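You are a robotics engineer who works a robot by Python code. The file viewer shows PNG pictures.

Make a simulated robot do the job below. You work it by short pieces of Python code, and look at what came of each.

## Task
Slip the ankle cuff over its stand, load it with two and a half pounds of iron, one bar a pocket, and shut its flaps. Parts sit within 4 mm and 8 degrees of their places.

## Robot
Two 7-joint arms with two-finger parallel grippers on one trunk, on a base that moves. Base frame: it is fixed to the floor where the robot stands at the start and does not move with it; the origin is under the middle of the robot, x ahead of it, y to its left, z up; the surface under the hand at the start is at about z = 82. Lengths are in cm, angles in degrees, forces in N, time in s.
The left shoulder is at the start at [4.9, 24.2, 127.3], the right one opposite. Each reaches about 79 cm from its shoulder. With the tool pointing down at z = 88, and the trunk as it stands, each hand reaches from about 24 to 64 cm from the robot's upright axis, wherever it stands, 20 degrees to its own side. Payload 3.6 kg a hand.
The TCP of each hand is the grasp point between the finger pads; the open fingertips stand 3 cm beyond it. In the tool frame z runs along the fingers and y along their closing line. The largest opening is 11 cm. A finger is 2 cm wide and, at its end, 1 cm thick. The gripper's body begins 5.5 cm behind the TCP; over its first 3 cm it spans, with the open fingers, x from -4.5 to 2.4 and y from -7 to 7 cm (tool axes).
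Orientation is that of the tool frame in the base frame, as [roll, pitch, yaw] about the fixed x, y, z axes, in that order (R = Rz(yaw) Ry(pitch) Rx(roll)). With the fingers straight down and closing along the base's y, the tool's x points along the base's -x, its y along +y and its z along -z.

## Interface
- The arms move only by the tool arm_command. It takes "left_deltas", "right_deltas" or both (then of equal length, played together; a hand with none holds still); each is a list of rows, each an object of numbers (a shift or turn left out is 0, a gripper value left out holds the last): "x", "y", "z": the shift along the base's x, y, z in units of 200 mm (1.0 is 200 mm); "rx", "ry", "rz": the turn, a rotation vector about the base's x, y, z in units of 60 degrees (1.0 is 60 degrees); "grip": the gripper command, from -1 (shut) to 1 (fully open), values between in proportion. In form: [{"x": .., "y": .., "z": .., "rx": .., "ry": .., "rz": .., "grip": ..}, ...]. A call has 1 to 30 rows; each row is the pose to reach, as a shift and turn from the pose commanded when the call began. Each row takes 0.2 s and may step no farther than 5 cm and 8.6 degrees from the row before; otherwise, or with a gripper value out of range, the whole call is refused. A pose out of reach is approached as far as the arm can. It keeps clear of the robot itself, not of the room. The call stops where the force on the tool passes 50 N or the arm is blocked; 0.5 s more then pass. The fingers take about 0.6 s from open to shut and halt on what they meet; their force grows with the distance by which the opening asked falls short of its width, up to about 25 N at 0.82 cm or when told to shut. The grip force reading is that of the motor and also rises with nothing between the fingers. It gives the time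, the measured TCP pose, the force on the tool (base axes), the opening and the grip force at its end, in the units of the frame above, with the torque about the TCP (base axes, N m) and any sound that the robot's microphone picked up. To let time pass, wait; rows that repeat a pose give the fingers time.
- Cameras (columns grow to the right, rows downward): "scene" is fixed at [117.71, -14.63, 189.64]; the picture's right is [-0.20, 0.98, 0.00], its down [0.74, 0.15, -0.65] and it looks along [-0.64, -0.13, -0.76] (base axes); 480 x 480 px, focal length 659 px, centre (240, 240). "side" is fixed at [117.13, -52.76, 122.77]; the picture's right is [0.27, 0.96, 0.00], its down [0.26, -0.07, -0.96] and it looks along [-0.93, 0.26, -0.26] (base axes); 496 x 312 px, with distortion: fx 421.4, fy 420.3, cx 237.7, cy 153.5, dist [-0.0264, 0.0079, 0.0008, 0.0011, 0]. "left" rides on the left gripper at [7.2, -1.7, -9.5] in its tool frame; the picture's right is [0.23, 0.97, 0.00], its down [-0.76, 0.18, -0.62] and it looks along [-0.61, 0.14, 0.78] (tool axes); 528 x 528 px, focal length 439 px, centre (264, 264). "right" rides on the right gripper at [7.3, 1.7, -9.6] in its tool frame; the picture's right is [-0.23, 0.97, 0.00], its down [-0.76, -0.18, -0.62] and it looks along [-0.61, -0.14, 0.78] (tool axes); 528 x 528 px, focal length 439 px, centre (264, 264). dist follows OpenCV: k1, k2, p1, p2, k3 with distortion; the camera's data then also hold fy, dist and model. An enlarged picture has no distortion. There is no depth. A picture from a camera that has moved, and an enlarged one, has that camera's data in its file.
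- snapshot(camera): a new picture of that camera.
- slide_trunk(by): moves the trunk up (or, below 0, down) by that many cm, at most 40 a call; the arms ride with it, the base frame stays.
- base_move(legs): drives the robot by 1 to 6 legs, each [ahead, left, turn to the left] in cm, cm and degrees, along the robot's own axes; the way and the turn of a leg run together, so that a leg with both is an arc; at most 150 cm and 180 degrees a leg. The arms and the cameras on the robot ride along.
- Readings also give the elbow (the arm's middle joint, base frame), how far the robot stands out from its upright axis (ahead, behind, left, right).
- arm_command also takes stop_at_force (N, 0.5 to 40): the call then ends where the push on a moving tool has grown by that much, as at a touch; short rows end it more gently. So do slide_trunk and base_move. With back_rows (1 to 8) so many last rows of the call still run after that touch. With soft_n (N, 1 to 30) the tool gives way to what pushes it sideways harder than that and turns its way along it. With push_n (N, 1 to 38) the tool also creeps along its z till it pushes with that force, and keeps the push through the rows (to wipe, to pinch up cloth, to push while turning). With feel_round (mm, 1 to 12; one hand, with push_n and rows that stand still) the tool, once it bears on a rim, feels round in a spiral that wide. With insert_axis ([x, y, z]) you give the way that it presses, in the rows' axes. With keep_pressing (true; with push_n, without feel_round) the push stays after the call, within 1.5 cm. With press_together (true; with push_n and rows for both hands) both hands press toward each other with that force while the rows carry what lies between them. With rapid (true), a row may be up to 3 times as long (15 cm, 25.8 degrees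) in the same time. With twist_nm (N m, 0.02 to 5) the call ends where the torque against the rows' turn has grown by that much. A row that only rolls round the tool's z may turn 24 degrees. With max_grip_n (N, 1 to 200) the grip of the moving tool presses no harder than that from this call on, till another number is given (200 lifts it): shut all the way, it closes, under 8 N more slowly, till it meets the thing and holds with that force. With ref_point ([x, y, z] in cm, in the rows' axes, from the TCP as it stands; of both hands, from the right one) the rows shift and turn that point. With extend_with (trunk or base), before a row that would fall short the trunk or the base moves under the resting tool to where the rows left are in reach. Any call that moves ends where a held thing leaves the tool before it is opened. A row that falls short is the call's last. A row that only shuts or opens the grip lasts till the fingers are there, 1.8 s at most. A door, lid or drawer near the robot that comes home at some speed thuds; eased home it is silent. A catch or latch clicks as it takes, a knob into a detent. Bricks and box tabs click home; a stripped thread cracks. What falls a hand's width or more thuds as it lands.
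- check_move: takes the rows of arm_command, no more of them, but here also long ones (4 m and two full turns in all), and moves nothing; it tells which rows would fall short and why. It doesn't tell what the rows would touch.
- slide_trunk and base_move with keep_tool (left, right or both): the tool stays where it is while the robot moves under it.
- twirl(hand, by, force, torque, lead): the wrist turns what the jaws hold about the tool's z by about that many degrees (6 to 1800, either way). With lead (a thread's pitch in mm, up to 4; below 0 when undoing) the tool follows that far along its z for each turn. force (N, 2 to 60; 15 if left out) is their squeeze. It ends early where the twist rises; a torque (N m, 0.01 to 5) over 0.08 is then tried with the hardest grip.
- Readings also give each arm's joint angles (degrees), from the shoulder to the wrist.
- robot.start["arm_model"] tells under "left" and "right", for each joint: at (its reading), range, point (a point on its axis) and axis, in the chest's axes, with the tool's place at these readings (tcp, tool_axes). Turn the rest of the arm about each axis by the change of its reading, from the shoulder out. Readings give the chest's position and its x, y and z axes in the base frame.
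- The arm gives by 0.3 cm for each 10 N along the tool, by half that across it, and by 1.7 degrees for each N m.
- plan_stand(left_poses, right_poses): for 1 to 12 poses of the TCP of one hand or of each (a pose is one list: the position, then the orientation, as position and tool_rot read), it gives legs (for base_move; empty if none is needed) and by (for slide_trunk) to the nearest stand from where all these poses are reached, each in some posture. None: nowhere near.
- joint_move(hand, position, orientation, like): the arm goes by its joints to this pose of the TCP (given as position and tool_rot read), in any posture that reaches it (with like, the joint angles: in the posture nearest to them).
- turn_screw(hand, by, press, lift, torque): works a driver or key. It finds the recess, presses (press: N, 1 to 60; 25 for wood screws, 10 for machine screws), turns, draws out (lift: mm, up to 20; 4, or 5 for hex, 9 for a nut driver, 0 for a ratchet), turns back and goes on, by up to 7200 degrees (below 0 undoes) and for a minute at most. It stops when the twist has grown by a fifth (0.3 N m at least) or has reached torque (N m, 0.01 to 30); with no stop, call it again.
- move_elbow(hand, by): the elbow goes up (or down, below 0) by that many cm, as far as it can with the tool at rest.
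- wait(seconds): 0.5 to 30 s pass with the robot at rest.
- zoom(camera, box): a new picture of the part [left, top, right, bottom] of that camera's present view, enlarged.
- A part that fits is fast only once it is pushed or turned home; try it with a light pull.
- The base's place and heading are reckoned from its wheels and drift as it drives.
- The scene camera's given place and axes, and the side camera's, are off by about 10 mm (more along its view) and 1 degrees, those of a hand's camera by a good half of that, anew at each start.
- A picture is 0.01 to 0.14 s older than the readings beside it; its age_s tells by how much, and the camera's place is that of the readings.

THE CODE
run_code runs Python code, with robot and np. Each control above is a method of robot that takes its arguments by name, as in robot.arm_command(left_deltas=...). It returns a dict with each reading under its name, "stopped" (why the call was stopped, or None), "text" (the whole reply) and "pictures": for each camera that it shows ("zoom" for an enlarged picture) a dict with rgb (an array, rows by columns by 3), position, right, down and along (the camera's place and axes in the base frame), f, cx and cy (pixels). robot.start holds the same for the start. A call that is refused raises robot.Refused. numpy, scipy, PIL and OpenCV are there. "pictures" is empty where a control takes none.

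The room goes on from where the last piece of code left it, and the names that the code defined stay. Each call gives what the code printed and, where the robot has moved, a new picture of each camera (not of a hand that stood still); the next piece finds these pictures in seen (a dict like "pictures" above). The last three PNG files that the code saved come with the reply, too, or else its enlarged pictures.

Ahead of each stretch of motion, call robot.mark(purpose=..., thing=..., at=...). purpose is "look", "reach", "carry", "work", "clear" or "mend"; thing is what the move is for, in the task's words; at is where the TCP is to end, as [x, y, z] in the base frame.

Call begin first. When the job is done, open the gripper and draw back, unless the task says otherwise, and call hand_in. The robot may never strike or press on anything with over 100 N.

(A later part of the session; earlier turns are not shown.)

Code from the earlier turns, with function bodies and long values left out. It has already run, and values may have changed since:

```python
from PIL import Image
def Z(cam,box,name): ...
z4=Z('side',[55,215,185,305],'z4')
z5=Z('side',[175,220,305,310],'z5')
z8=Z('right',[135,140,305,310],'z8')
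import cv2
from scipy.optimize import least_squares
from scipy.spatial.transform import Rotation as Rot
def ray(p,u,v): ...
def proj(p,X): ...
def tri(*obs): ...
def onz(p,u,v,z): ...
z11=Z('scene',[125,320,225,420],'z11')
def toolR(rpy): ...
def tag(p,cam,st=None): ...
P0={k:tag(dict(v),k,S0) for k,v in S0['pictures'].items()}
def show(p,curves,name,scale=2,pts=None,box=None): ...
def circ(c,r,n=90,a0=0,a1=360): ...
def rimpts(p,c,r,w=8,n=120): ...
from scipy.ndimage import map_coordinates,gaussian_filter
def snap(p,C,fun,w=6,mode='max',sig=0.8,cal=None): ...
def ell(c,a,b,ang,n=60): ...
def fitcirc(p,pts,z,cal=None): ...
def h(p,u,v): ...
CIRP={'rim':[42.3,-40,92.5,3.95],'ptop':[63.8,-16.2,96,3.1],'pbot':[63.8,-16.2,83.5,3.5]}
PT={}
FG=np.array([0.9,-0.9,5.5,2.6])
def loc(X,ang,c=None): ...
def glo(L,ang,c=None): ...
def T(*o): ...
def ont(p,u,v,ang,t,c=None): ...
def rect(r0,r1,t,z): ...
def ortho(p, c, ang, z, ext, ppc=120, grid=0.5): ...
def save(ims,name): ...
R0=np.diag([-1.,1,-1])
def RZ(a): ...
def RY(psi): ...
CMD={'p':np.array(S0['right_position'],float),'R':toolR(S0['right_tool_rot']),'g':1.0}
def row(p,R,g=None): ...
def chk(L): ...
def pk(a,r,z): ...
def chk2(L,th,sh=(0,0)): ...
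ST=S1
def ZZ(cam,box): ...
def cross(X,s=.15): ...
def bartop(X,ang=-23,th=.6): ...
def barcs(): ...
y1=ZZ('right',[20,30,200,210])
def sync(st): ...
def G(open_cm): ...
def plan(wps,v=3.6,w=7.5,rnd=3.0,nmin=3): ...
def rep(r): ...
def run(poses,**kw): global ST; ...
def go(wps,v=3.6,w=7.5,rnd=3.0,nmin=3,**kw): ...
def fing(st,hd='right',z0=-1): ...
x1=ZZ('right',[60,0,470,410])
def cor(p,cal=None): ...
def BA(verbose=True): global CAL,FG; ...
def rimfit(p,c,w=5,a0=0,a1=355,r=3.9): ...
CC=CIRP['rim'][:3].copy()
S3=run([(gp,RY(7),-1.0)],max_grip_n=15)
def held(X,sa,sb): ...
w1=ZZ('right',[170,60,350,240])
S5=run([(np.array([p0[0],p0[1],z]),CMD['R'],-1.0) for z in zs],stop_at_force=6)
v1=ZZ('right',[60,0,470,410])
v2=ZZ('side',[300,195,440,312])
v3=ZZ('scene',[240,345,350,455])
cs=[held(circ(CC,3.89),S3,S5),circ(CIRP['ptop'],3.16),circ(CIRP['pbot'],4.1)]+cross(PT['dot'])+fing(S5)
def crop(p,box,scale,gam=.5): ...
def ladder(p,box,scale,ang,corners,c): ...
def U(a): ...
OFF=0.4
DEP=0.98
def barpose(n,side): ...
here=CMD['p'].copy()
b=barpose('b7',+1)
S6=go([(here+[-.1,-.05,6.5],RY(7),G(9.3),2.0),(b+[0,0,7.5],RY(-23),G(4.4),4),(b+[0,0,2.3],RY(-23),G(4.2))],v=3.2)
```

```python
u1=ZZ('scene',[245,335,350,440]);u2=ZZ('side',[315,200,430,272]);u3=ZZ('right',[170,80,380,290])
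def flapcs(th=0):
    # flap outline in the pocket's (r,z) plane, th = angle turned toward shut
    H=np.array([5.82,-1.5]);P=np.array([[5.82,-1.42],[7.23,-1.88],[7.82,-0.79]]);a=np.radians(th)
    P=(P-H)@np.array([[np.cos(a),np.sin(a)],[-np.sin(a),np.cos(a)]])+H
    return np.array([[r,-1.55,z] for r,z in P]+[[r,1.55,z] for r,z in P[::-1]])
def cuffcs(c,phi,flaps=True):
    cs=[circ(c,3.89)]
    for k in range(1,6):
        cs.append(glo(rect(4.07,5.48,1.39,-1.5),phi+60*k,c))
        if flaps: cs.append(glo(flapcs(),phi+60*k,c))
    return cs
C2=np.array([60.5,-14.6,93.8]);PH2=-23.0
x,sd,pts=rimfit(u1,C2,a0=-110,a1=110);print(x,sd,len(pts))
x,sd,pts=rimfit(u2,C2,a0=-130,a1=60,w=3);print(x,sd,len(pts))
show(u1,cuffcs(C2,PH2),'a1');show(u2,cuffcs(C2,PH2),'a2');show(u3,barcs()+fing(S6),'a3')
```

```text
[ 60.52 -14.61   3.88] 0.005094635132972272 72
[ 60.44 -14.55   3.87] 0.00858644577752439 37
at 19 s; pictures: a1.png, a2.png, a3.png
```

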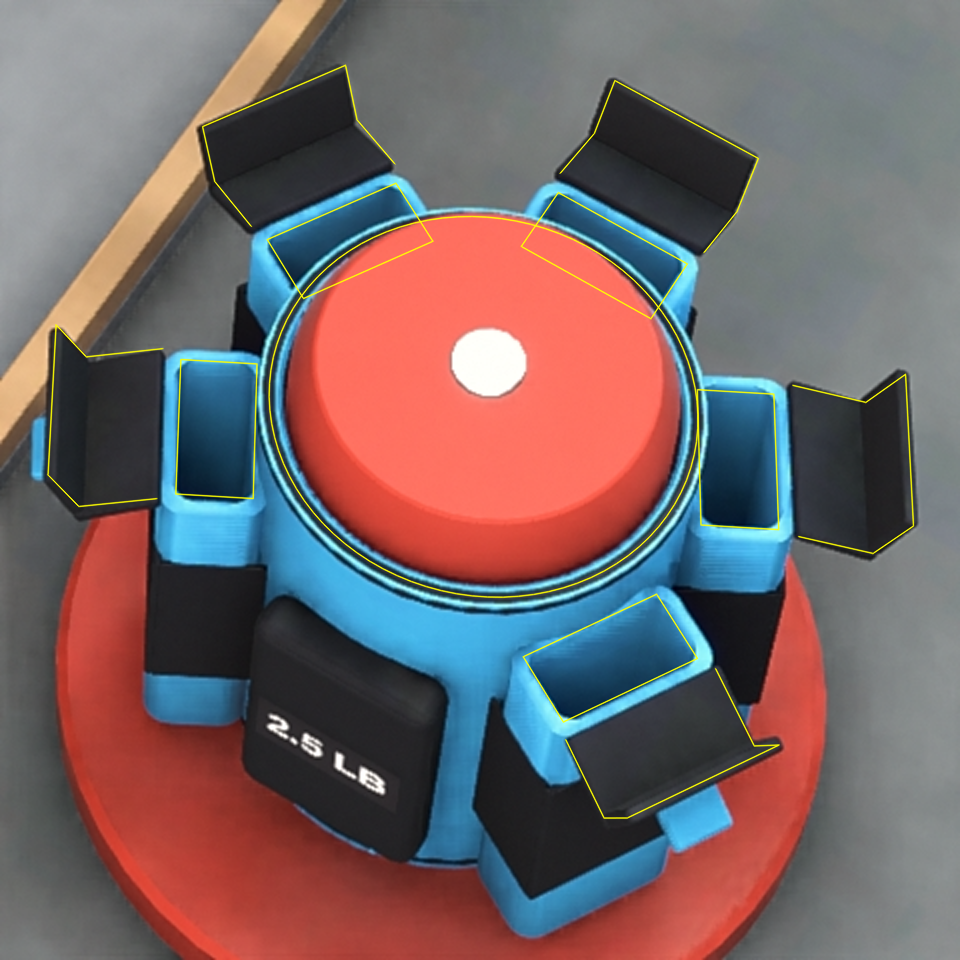

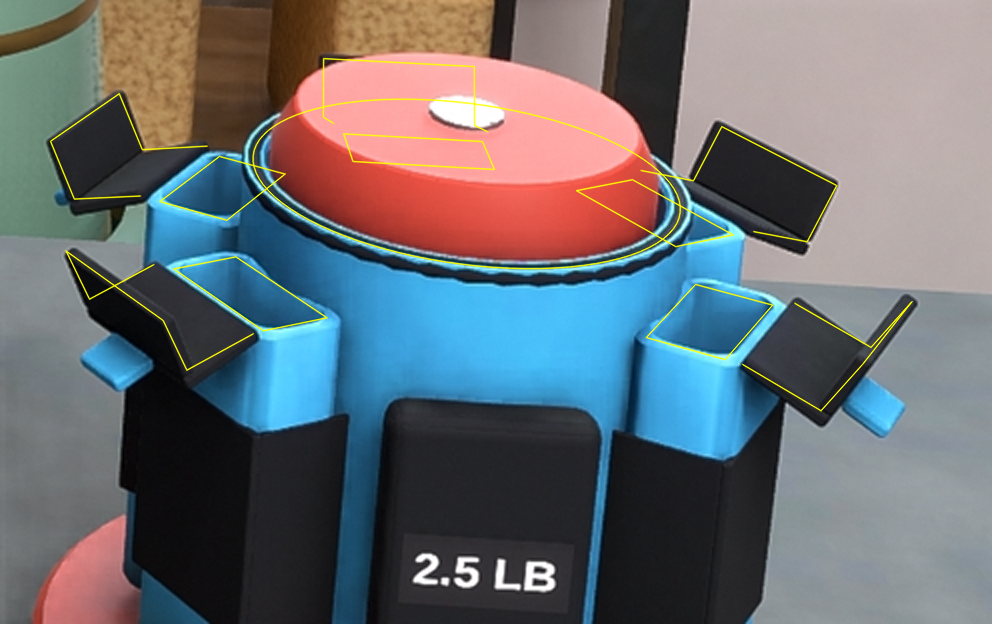

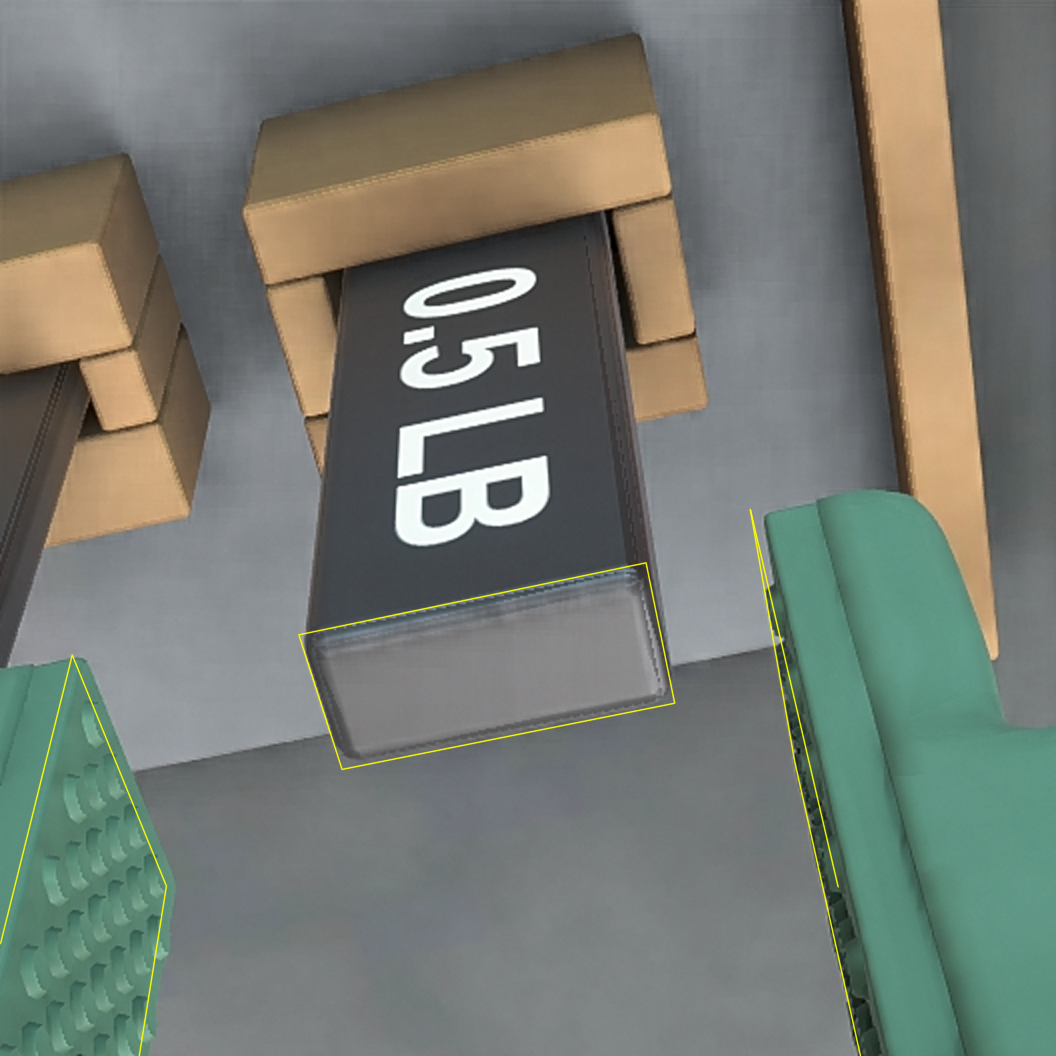

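```python
for nm,p in [('S0',P0['right']),('y1',y1),('x1',x1),('w1',w1),('v1',v1),('u3',u3)]:
    B=np.array([p['right'],p['down'],p['along']]).T
    print(nm,np.round((p['position']-p['tp'])@p['tR'],2),np.round(p['tR'].T@B[:,2],4),np.round(p['tR'].T@B[:,0],4))
r=robot.zoom(camera='right',box=[170,80,380,290]);print(r.keys());print(r['text'])
print(S6['pictures']['right']['position'] if S6['pictures'] else None,seen['right']['position'],u3['position'])
```

```text
S0 [ 7.26  1.68 -9.65] [-0.61 -0.14  0.78] [-0.23  0.97  0.  ]
y1 [ 7.38  1.58 -9.58] [-0.61 -0.14  0.78] [-0.23  0.97  0.  ]
x1 [ 7.17  1.66 -9.51] [-0.61 -0.14  0.78] [-0.23  0.97 -0.  ]
w1 [ 7.18  1.69 -9.48] [-0.61 -0.14  0.78] [-0.23  0.97  0.  ]
v1 [ 7.26  1.57 -9.68] [-0.61 -0.14  0.78] [-0.23  0.97 -0.  ]
u3 [ 7.23  1.77 -9.6 ] [-0.61 -0.14  0.78] [-0.23  0.97 -0.  ]
dict_keys(['stopped', 'text', '2.51 times; it has an f, cx and cy of its own', 'pictures'])
2.51 times; it has an f, cx and cy of its own
None [ 54.63 -26.13 106.13] [ 54.63 -26.13 106.13]
at 19 s; pictures: 103_zoom.png
```

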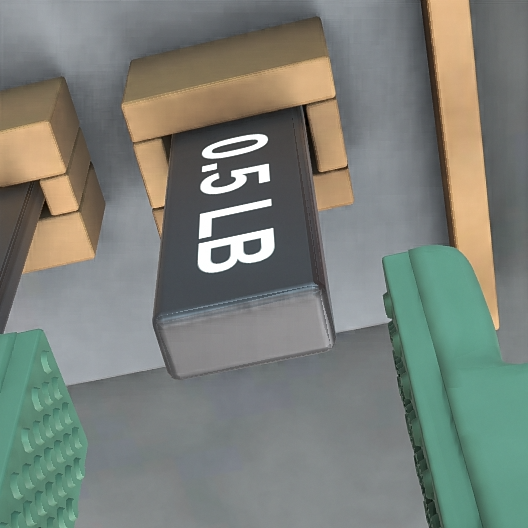

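```python
def Bof(p):
    B=np.array([p['right'],p['down'],p['along']],float).T;U_,_,Vt=np.linalg.svd(B);return U_@Vt
L=[P0['right'],y1,x1,w1,v1,u3]
MR=Rot.from_matrix([p['tR'].T@Bof(p) for p in L]).mean().as_matrix()
MP=np.mean([(p['position']-p['tp'])@(Bof(p)@MR.T) for p in L],0)
def camtool(p):
    R=Bof(p)@MR.T; return np.array(p['position'])-R@MP,R
def tilt(R):
    psi=np.degrees(np.arctan2(-R[1,0],-R[0,0])); return np.r_[np.degrees(Rot.from_matrix(R@RY(psi).T).as_rotvec())[:2],psi]
print(MP)
for p in L:
    t,R=camtool(p);print('cam-derived',t,tilt(R),' reading',p['tp'],tilt(p['tR']))
```

```text
[ 7.24  1.66 -9.58]
cam-derived [ 34.02 -45.64 120.96] [-0.03  0.03  0.17]  reading [ 34.04 -45.67 120.9 ] [0.  0.  0.1]
cam-derived [ 43.9  -36.34 120.96] [-0.11 -0.01 13.91]  reading [ 44.01 -36.21 120.96] [-0.  -0.  13.9]
cam-derived [ 41.1  -39.66  99.51] [-0.27  0.23  6.88]  reading [ 41.02 -39.68  99.58] [-0.33  0.26  6.9 ]
cam-derived [ 60.53 -14.54 108.63] [ 0.08 -0.31  7.21]  reading [ 60.46 -14.59 108.72] [ 0.14 -0.29  7.1 ]
cam-derived [ 60.72 -14.61  95.67] [ 0.21 -0.24  7.19]  reading [ 60.73 -14.53  95.58] [ 0.14 -0.29  7.2 ]
cam-derived [ 60.64 -30.42  96.51] [  0.24   0.19 -22.75]  reading [ 60.58 -30.51  96.49] [  0.21   0.24 -22.6 ]
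at 19 s; pictures: none, as the robot has not moved
```

```python
CMD['p']=np.array([60.61,-30.45,96.47])
b=barpose('b7',+1)
r=go([(b,RY(-23),G(4.0))],v=1.2)
S7=run([(b,RY(-23),-1.0)])
```

```text
t 20.5 stopped None | pos [61.04, -30.34, 94.42] rot [179.9, -0.3, 156.8] | F [1.0, 0.3, -0.2] T [-0.04, -0.01, -0.01] | open 4.04 0.0 | cmd [ 60.86 -30.39  94.12]
    ["right joints allow a turn about the tool's z of: [90.0, -250.0]"]
t 21.0 stopped None | pos [61.05, -30.36, 94.38] rot [179.6, 0.1, 156.9] | F [0.7, -0.2, 1.7] T [0.01, 0.01, -0.02] | open 2.57 24.7 | cmd [ 60.86 -30.39  94.12]
    ["right joints allow a turn about the tool's z of: [90.0, -250.0]"]
at 21 s; pictures: scene, right, side
```

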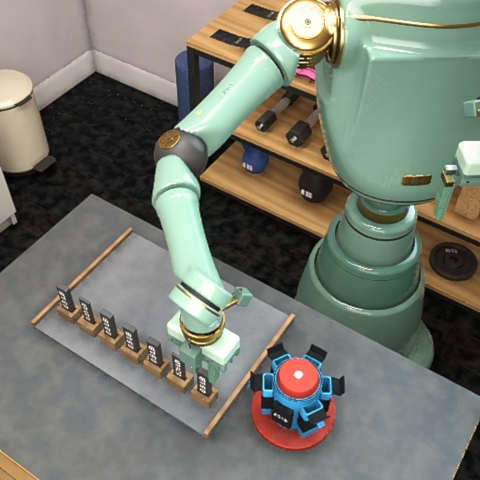

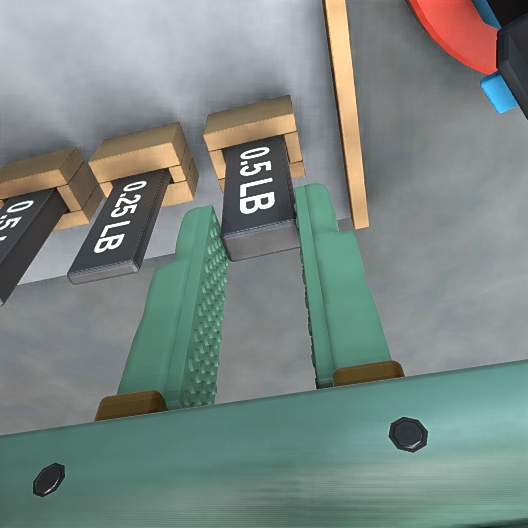

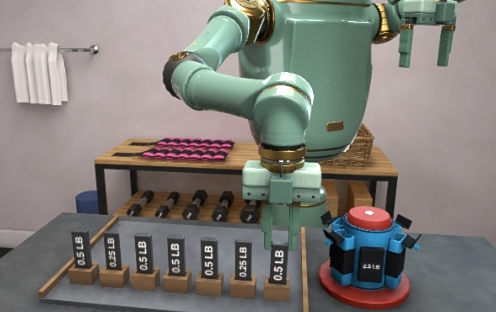

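```python
def est(st=None,p=None):
    st=st or ST; p=p or seen['right']
    t,R=camtool(p); t2=np.array(st['right_position']);R2=toolR(st['right_tool_rot'])
    return (t+t2)/2,Rot.from_matrix([R,R2]).mean().as_matrix()
def fingc(p,op,z0=-1):
    t,R=camtool(p);cs=[];o=op/2+FG[2]-5.5
    for s in(-1,1): cs.append(t+np.array([[FG[0],s*o,z0],[FG[0],s*o,FG[3]],[FG[1],s*o,FG[3]],[FG[1],s*o,z0]])@R.T)
    return cs
t1=ZZ('right',[190,120,340,290]);t2=ZZ('side',[235,225,325,282]);t3=ZZ('scene',[165,345,245,425])
t,R=camtool(t1);print(t,tilt(R));print('bar top in tool',(PT['b7']-t)@R)
cs=barcs()+fingc(t1,2.57)
show(t1,cs,'a1');show(t2,cs,'a2');show(t3,cs,'a3')
```

```text
[ 60.98 -30.23  94.32] [  0.3   -0.13 -23.23]
bar top in tool [-0.35 -0.2   2.1 ]
at 21 s; pictures: a1.png, a2.png, a3.png
```

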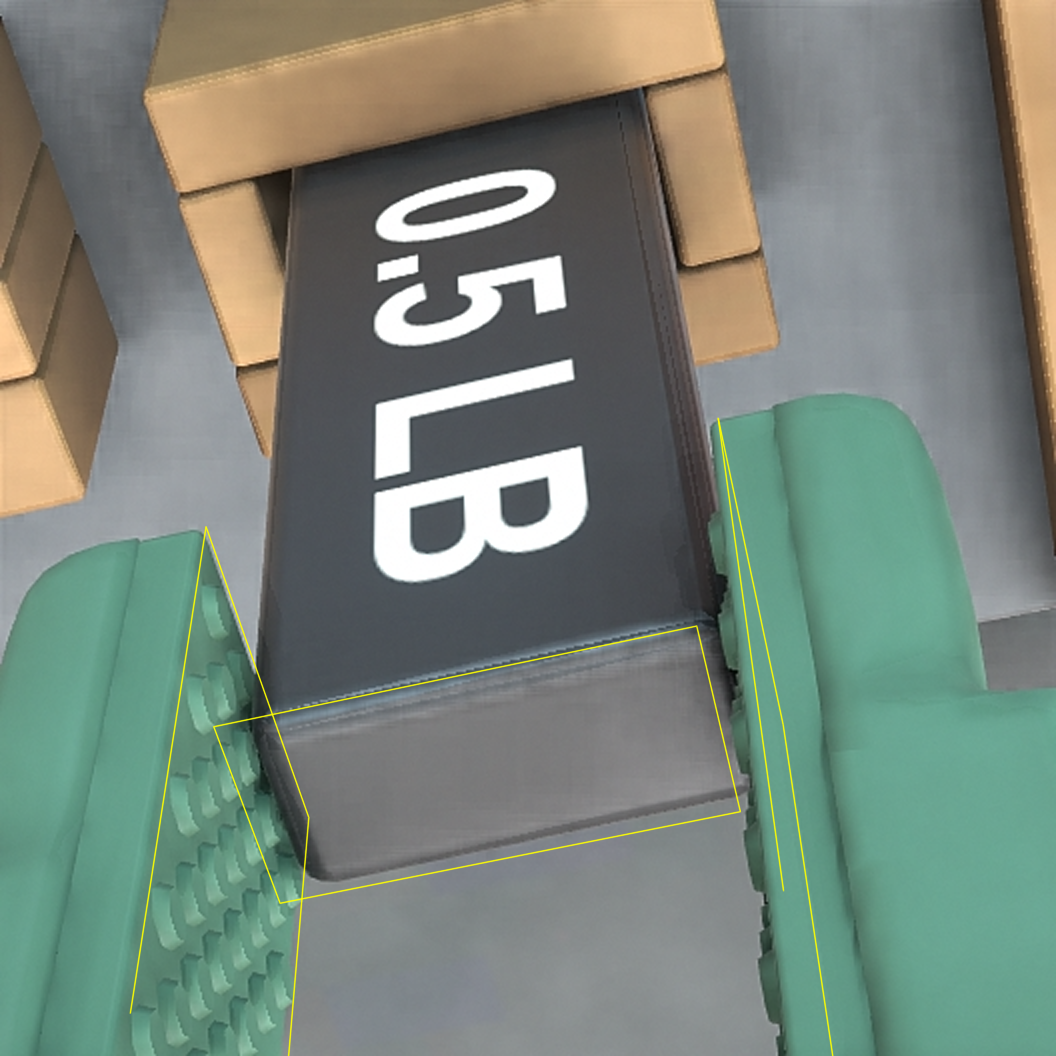

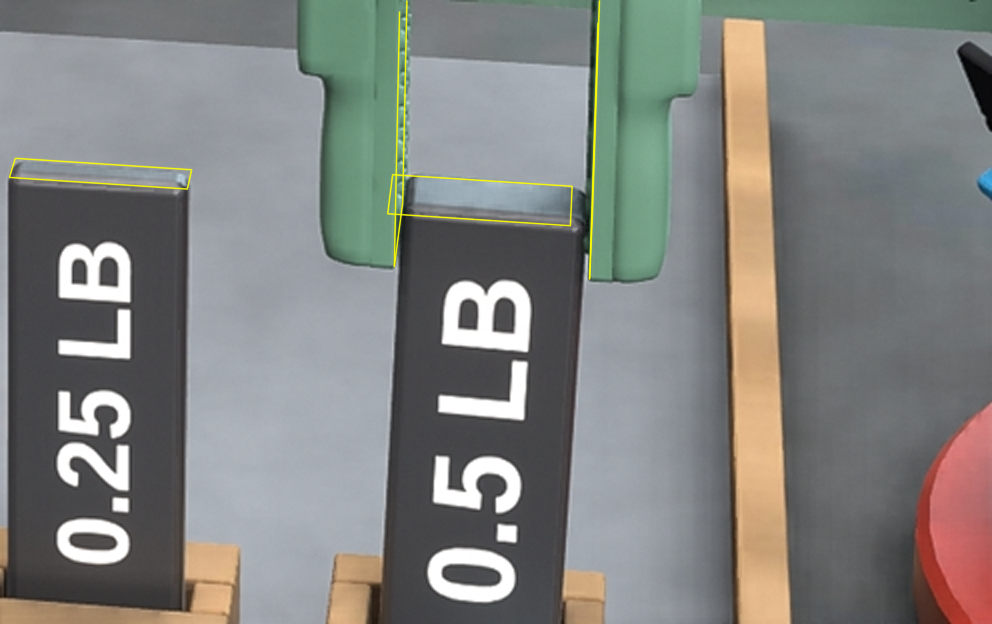

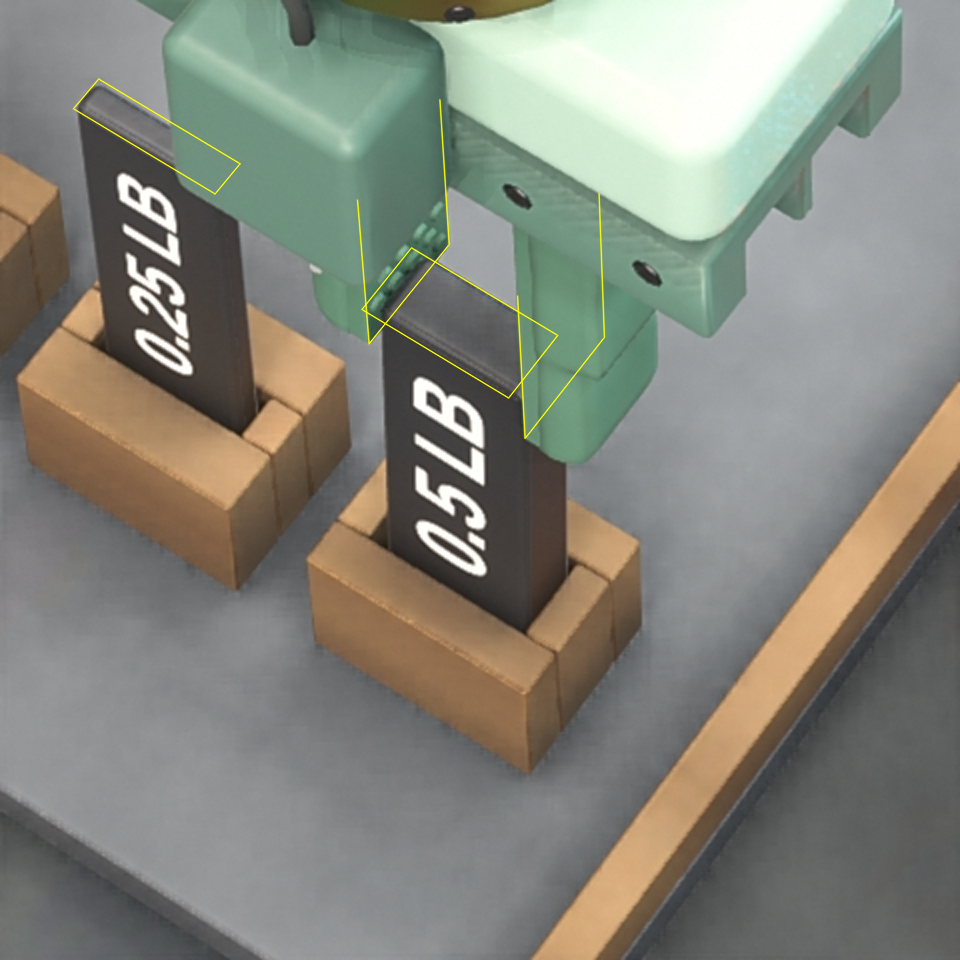

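```python
C2=np.array([60.5,-14.6,93.8]);PH2=-23.0
BL=9.05
def slot(a,dr=0,dz=0): return glo([4.78+dr,0,-1.5+dz],a,C2)
BH=np.array([-0.3,0,2.1+BL])   # bar's bottom centre in the tool frame
def tcp_for(Xb,psi): return Xb-RY(psi)@BH
hov=tcp_for(slot(157,.3,.6),-23)
print(hov)
robot.mark(purpose='carry',thing='0.5 lb iron bar',at=list(map(float,hov+[.28,-.12,-8.4])))
p=CMD['p'].copy()
S8=go([(p+[0,0,8.5],RY(-23),-1,3.5),([56.5,-22,108],RY(-23),-1,4),(hov+[-.2,.1,3.6],RY(-23),-1,2.5),(hov,RY(-23),-1)],v=3.0)
```

```text
[ 55.55 -12.5  104.05]
t 24.5 stopped None | pos [55.52, -12.38, 104.21] rot [179.9, 0.1, 156.8] | F [0.2, -0.9, -1.1] T [-0.01, -0.02, -0.01] | open 2.57 24.4 | cmd [ 55.55 -12.5  104.05]
    ["right joints allow a turn about the tool's z of: [50.0, -310.0]"]
at 25 s; pictures: scene, right, side
```

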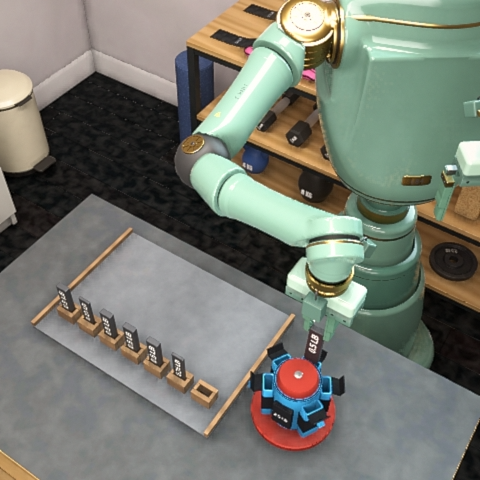

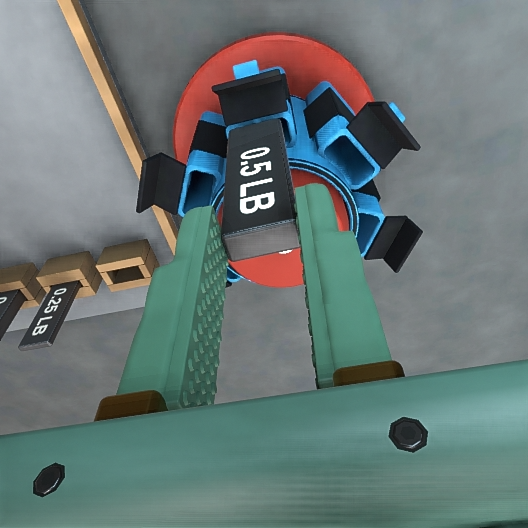

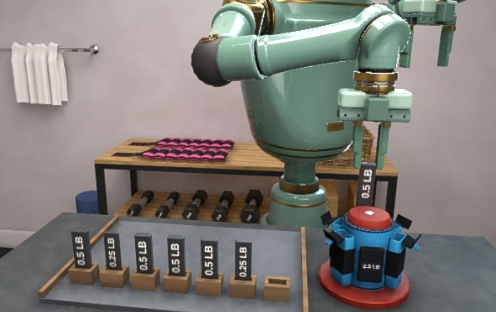

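```python
BT=0.58;BW=1.25
def barmodel(t,R,top,tx=0,ty=0,L=None):
    L=L or BL
    Rb=R@Rot.from_euler('xy',[tx,ty],degrees=True).as_matrix(); o=t+R@np.array(top)
    cs=[o+rect(-BT,BT,BW,z)@Rb.T for z in(0,L)]
    cs+=[o+np.array([[a*BT,b*BW,0],[a*BT,b*BW,L]])@Rb.T for a in(-1,1) for b in(-1,1)]
    return cs,o+Rb@[0,0,L]
def around(cam,X,half,asp=1.):
    p=cor(tag(dict(seen[cam]),cam,ST)); u,v=proj(p,X)[0]; H,W=p['rgb'].shape[:2]
    hw=half*W/H; u=np.clip(u,hw,W-hw); v=np.clip(v,half,H-half)
    return ZZ(cam,[u-hw,v-half,u+hw,v+half])
def look(a,top,tx=0,ty=0,hr=75):
    t,R=camtool(seen['right']); cs,bot=barmodel(t,R,top,tx,ty)
    print('tool',t,tilt(R),'bar bottom in pocket frame',loc(bot,a,C2)-[4.78,0,-1.5])
    cs+=[glo(rect(4.07,5.48,1.39,-1.5),a,C2),circ(C2,3.89)]
    ps=[around('right',bot+[0,0,2],hr),around('scene',bot+[0,0,3.5],42),around('side',bot+[0,0,4],38)]
    for p,n in zip(ps,('a1','a2','a3')): show(p,cs,n)
    return ps
k1=look(157,[-.3,0,2.1])
```

```text
tool [ 55.57 -12.28 104.14] [  0.13  -0.13 -23.18] bar bottom in pocket frame [ 0.35 -0.24  0.69]
at 25 s; pictures: a1.png, a2.png, a3.png
```

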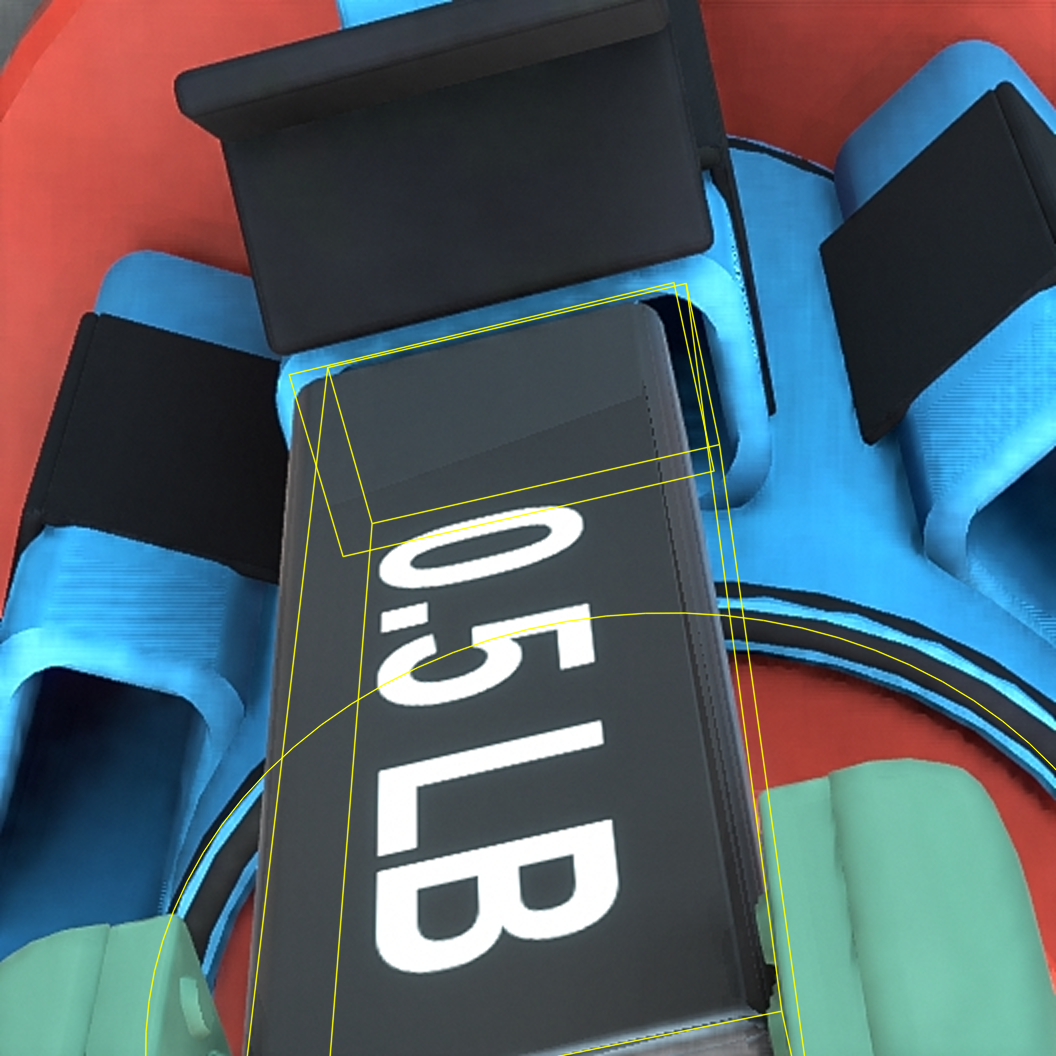

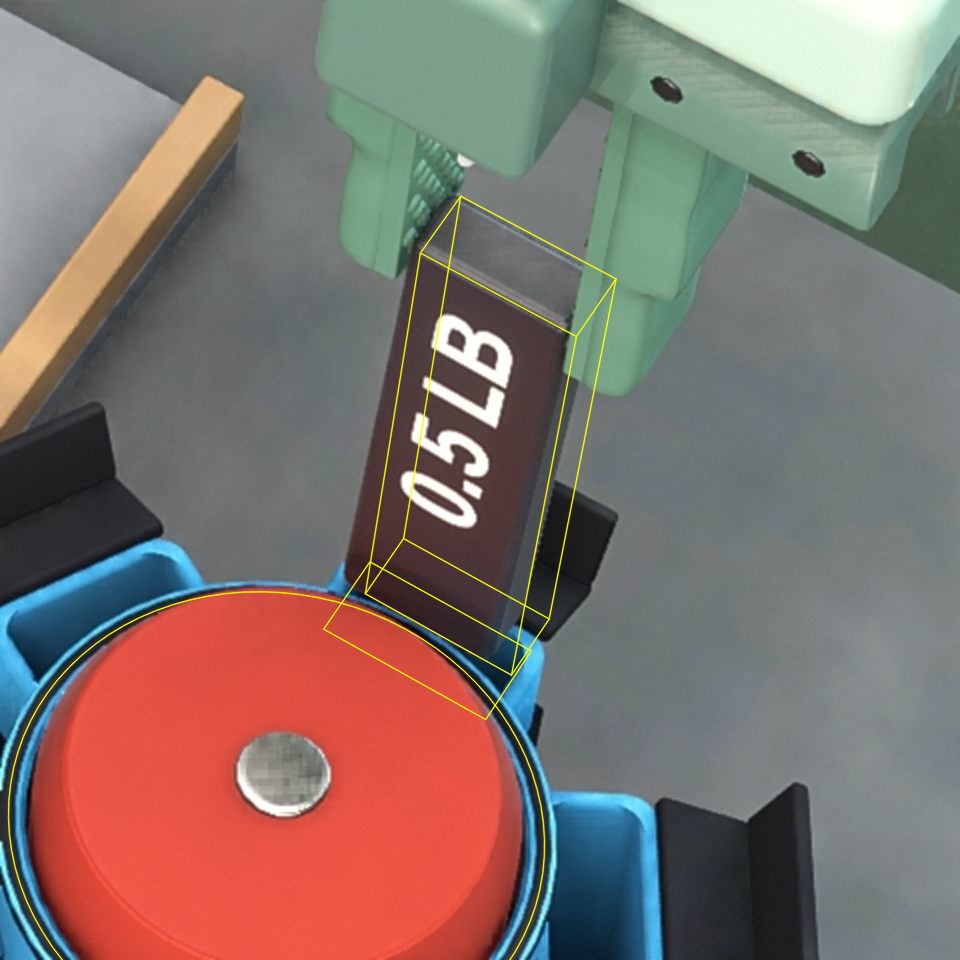

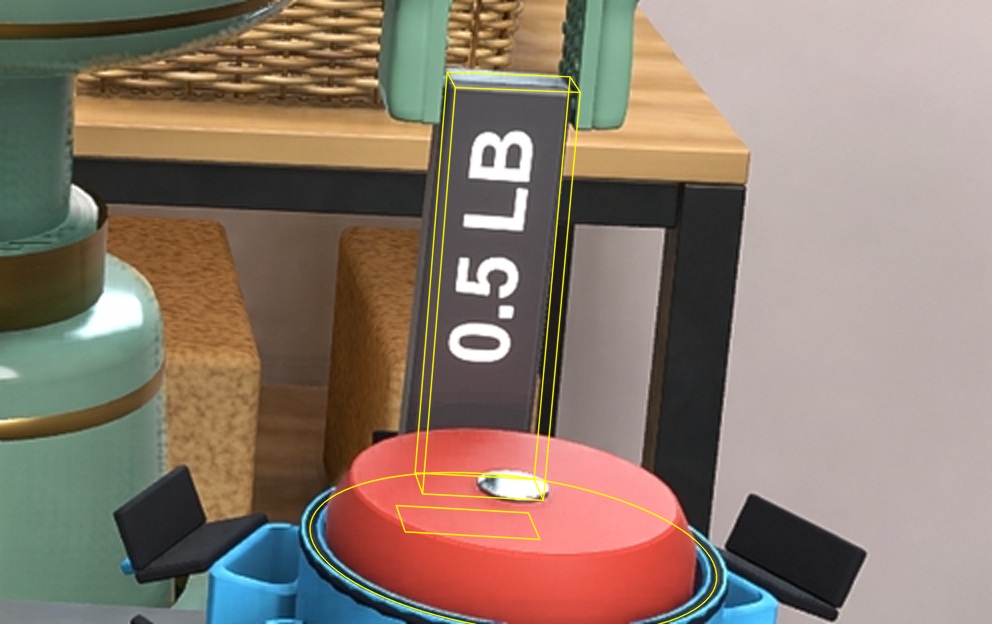

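```python
# bar frame: origin top centre, x face normal, y width, z up
PPC=30
ys,zs_=np.meshgrid(np.arange(-1.0,1.001,1/PPC),np.arange(-7.2,-1.2,1/PPC))
def facepts(sgn): return np.stack([np.full(ys.size,sgn*BT),sgn*ys.ravel(),zs_.ravel()],1)
def sample(p,X,g=None):
    g=p['rgb'].min(2).astype(np.float32) if g is None else g
    uv=proj(p if p.get('done') else cor(p),X)-.5
    return map_coordinates(g,[uv[:,1],uv[:,0]],order=1,mode='nearest').reshape(ys.shape)
def nrm(a):
    lo,hi=np.percentile(a,30),np.percentile(a,97);return np.clip((a-lo)/(hi-lo+1e-6),0,1)
Rb0=RZ(-23)
tm=[nrm(sample(u3,PT['b7']+facepts(-1)@Rb0.T)),nrm(sample(z5,PT['b7']+facepts(1)@Rb0.T)),nrm(sample(z11,PT['b7']+facepts(1)@Rb0.T)),nrm(sample(z8,PT['b3']+facepts(-1)@Rb0.T)),nrm(sample(z4,PT['b3']+facepts(1)@Rb0.T)),nrm(sample(x1,PT['b4']+facepts(-1)@Rb0.T))]
for a in tm:
    m=(a>.5)&(zs_>-6.9)&(np.abs(ys)<.85); print(np.round([ys[m].mean(),zs_[m].mean(),zs_[m].min(),zs_[m].max()],3))
Image.fromarray((np.hstack(tm)[::-1]*255).astype(np.uint8)).resize((366*2,360)).save('a1.png')
```

```text
[-0.   -3.6  -6.   -1.23]
[-0.01 -3.61 -6.03 -1.23]
[-0.   -3.57 -5.97 -1.23]
[ 0.02 -3.58 -5.93 -1.23]
[ 0.   -3.59 -6.03 -1.23]
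[ 0.   -3.56 -6.07 -1.23]
at 25 s; pictures: a1.png
```

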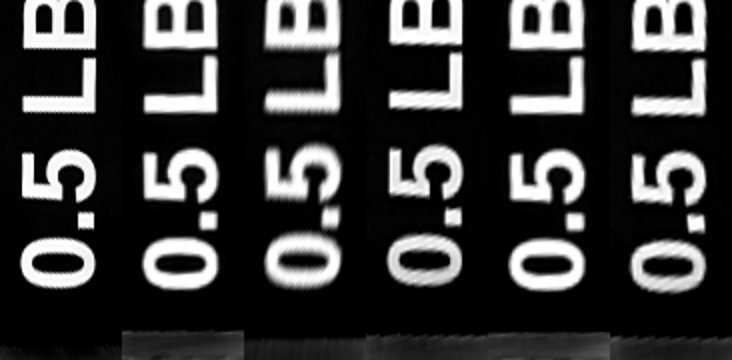

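```python
ys,zs_=np.meshgrid(np.arange(-0.95,0.951,1/PPC),np.arange(-6.4,-0.35,1/PPC))
TM=np.mean([nrm(sample(u3,PT['b7']+facepts(-1)@Rb0.T)),nrm(sample(z5,PT['b7']+facepts(1)@Rb0.T)),nrm(sample(z4,PT['b3']+facepts(1)@Rb0.T))],0)
def fitbar(ps,top0,Rb,verbose=True):
    qs=[dict(cor(p),done=True) for p in ps]; gs=[p['rgb'].min(2).astype(np.float32) for p in ps]
    use=[]
    for q,g in zip(qs,gs):
        d=q['position']-(top0-[0,0,3.5]);d/=np.linalg.norm(d);c=d@Rb[:,0]
        if abs(c)>.12: use.append((q,g,np.sign(c),abs(c)))
    def pose(x): return top0+x[:3],Rot.from_rotvec(np.radians(x[3:])).as_matrix()@Rb
    def res(x,s):
        o,R=pose(x);r=[];T_=gaussian_filter(TM,s)
        for q,g,sg,c in use:
            a=gaussian_filter(nrm(sample(q,o+facepts(sg)@R.T,g)),s)
            r.append((a-T_)[::2,::2].ravel()*(1 if q['cam']=='right' else .7))
        r.append(x/np.array([.5,.5,.5,3,3,1.0])*.15)
        return np.concatenate(r)
    x=np.zeros(6)
    for s in(8,4,2,1.2):
        f=lambda x:res(x,s)
        def J(x):
            st=np.array([.02,.02,.02,.2,.2,.5]);return np.stack([(f(x+e)-f(x-e))/(2*e.sum()) for e in np.diag(st)],1)
        so=least_squares(f,x,jac=J,loss='soft_l1',f_scale=.15,x_scale=[.1,.1,.1,1,1,1],max_nfev=25);x=so.x
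    o,R=pose(x)
    if verbose:
        print('views',[(q['cam'],round(c,2),round(float(np.corrcoef(nrm(sample(q,o+facepts(sg)@R.T,g)).ravel(),TM.ravel())[0,1]),2)) for q,g,sg,c in use])
    return o,R
def barcurves(o,R):
    cs=[o+rect(-BT,BT,BW,-z)@R.T for z in(0,BL)]
    return cs+[o+np.array([[a*BT,b*BW,0],[a*BT,b*BW,-BL]])@R.T for a in(-1,1) for b in(-1,1)]
def measure(a,top,ps=None,hr=85):
    t,R=camtool(seen['right']); o0=t+R@np.array(top); Rb=R@R0
    if ps is None:
        mid=o0-[0,0,5]
        ps=[around('right',mid+[0,0,1.5],hr+15),around('scene',mid-[0,0,.5],44),around('side',mid-[0,0,.5],42)]
    o,Rb=fitbar(ps,o0,Rb)
    bot=o-Rb[:,2]*BL
    Rl=RZ(a).T@Rb
    print('tool',t,tilt(R),'| top in tool',(o-t)@R)
    print('pocket frame: top',loc(o,a,C2)-[4.78,0,-1.5],'bottom',loc(bot,a,C2)-[4.78,0,-1.5],'yaw',round((np.degrees(np.arctan2(Rl[1,0],Rl[0,0]))+90)%180-90,2))
    cs=barcurves(o,Rb)+[glo(rect(4.07,5.48,1.39,-1.5),a,C2),circ(C2,3.89)]
    for p,n in zip(ps,('a1','a2','a3')): show(p,cs,n)
    return t,R,o,Rb
M=measure(157,[-.3,-.05,2.1])
```

```text
views [('right', np.float64(0.47), 0.92), ('scene', np.float64(0.52), 0.92), ('side', np.float64(0.94), 0.91)]
tool [ 55.57 -12.28 104.14] [  0.13  -0.13 -23.18] | top in tool [-0.3  -0.09  2.09]
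pocket frame: top [ 0.36 -0.12  9.75] bottom [0.33 0.12 0.7 ] yaw -2.95
at 25 s; pictures: a1.png, a2.png, a3.png
```

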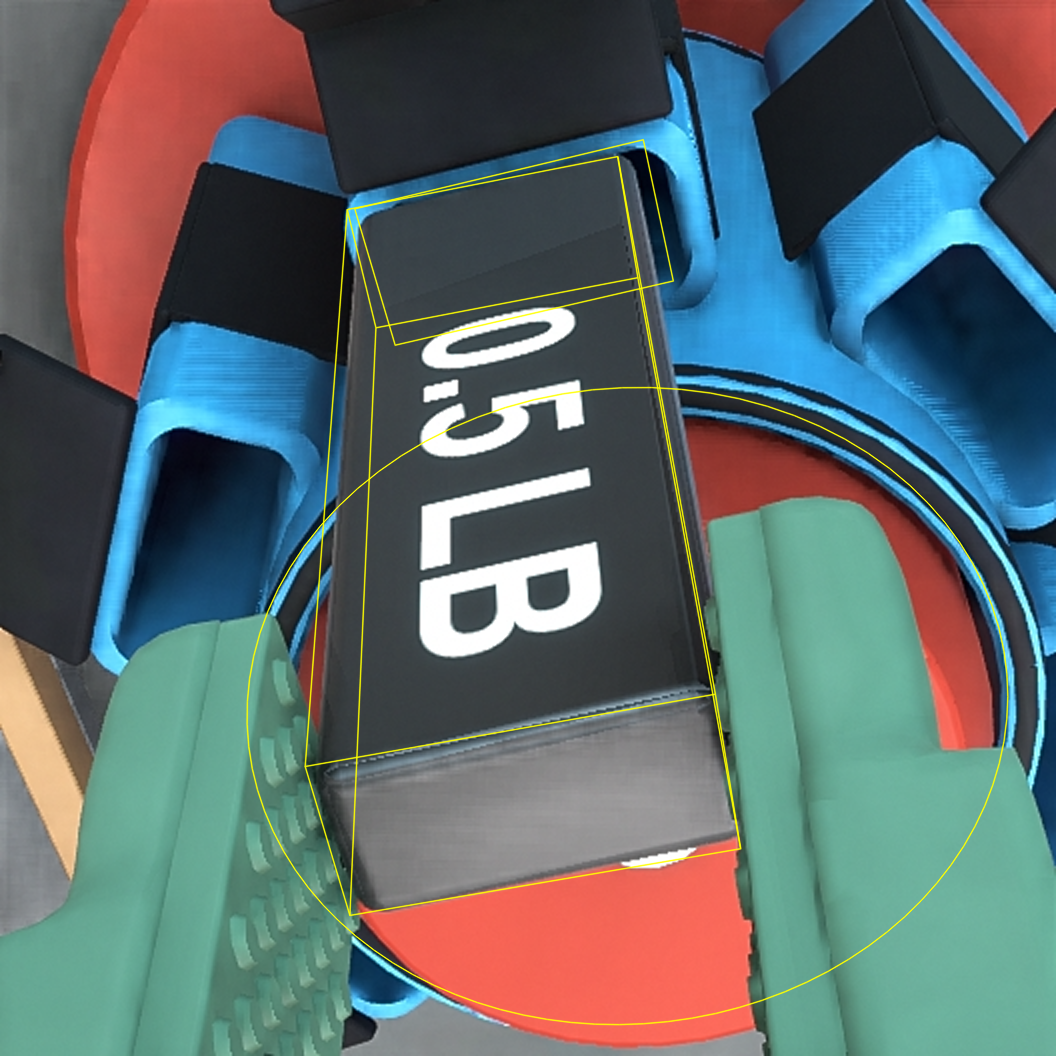

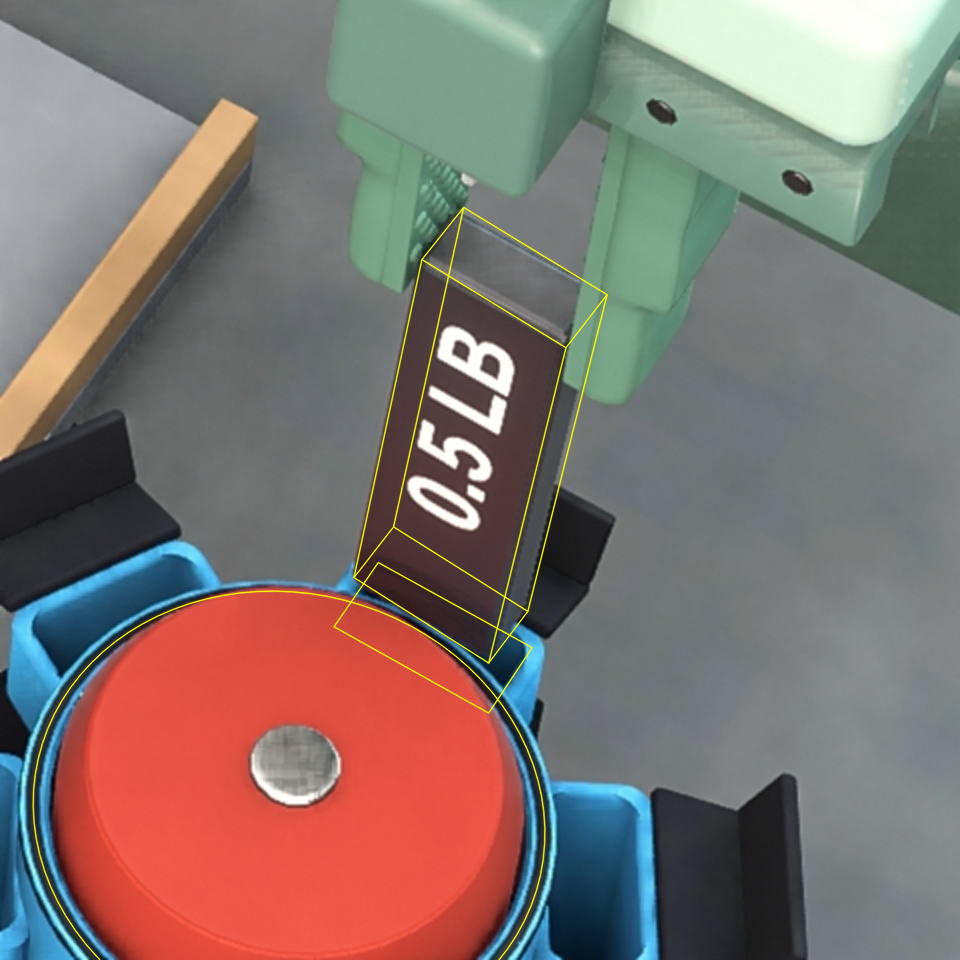

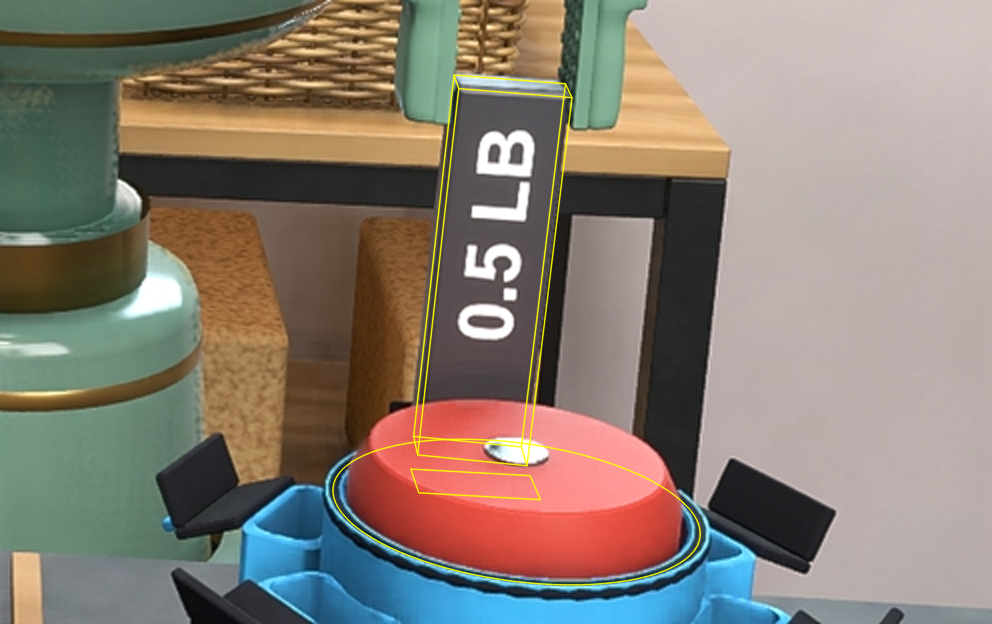

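```python
def insert(a,M,dr=0.0,dt=0.0,depth=8.25,force=6):
    t,R,o,Rb=M
    z=Rb[:,2]; ax=np.cross(z,[0,0,1.]); dR=Rot.from_rotvec(ax).as_matrix()
    bot=o-z*BL; h0=loc(bot,a,C2)[2]+1.5
    def pose(hh,f=1.):
        tb=glo([4.78+dr,dt,-1.5+hh],a,C2); tb[:2]=bot[:2]+(tb[:2]-bot[:2])*f
        D=Rot.from_rotvec(ax*f).as_matrix()
        tn=tb+D@(t-bot)
        return (CMD['p']+tn-t,D@CMD['R'],-1.0)
    hs=list(np.arange(0.0,-depth+1.0,-0.5))
    hs+=list(np.linspace(hs[-1],-depth,5)[1:])
    P=[pose(h0-.05,.5),pose(max(.45,h0-.2)),pose(.3)]+[pose(x) for x in hs]
    return run(P,stop_at_force=force)
S9=insert(157,M,dr=-0.02)
t,R=camtool(S9['pictures']['right']) if S9['pictures'] else (None,None);print(t)
```

```text
t 29.8 stopped stopped in row 22 (right hand): the force on the tool changed by as much as was asked; the commanded pose now lies on the row's line, as far along as the tool got | pos [55.88, -12.72, 95.57] rot [178.3, -0.1, 156.9] | F [-0.2, -0.4, -0.5] T [-0.03, -0.04, 0.0] | open 2.57 24.9 | cmd [ 55.88 -12.72  95.57]
    ["right joints allow a turn about the tool's z of: [60.0, -290.0]", "stopped in row 22 (right hand): the force on the tool changed by as much as was asked; the commanded pose now lies on the row's line, as far along as the tool got"]
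None
at 30 s; pictures: scene, right, side
```

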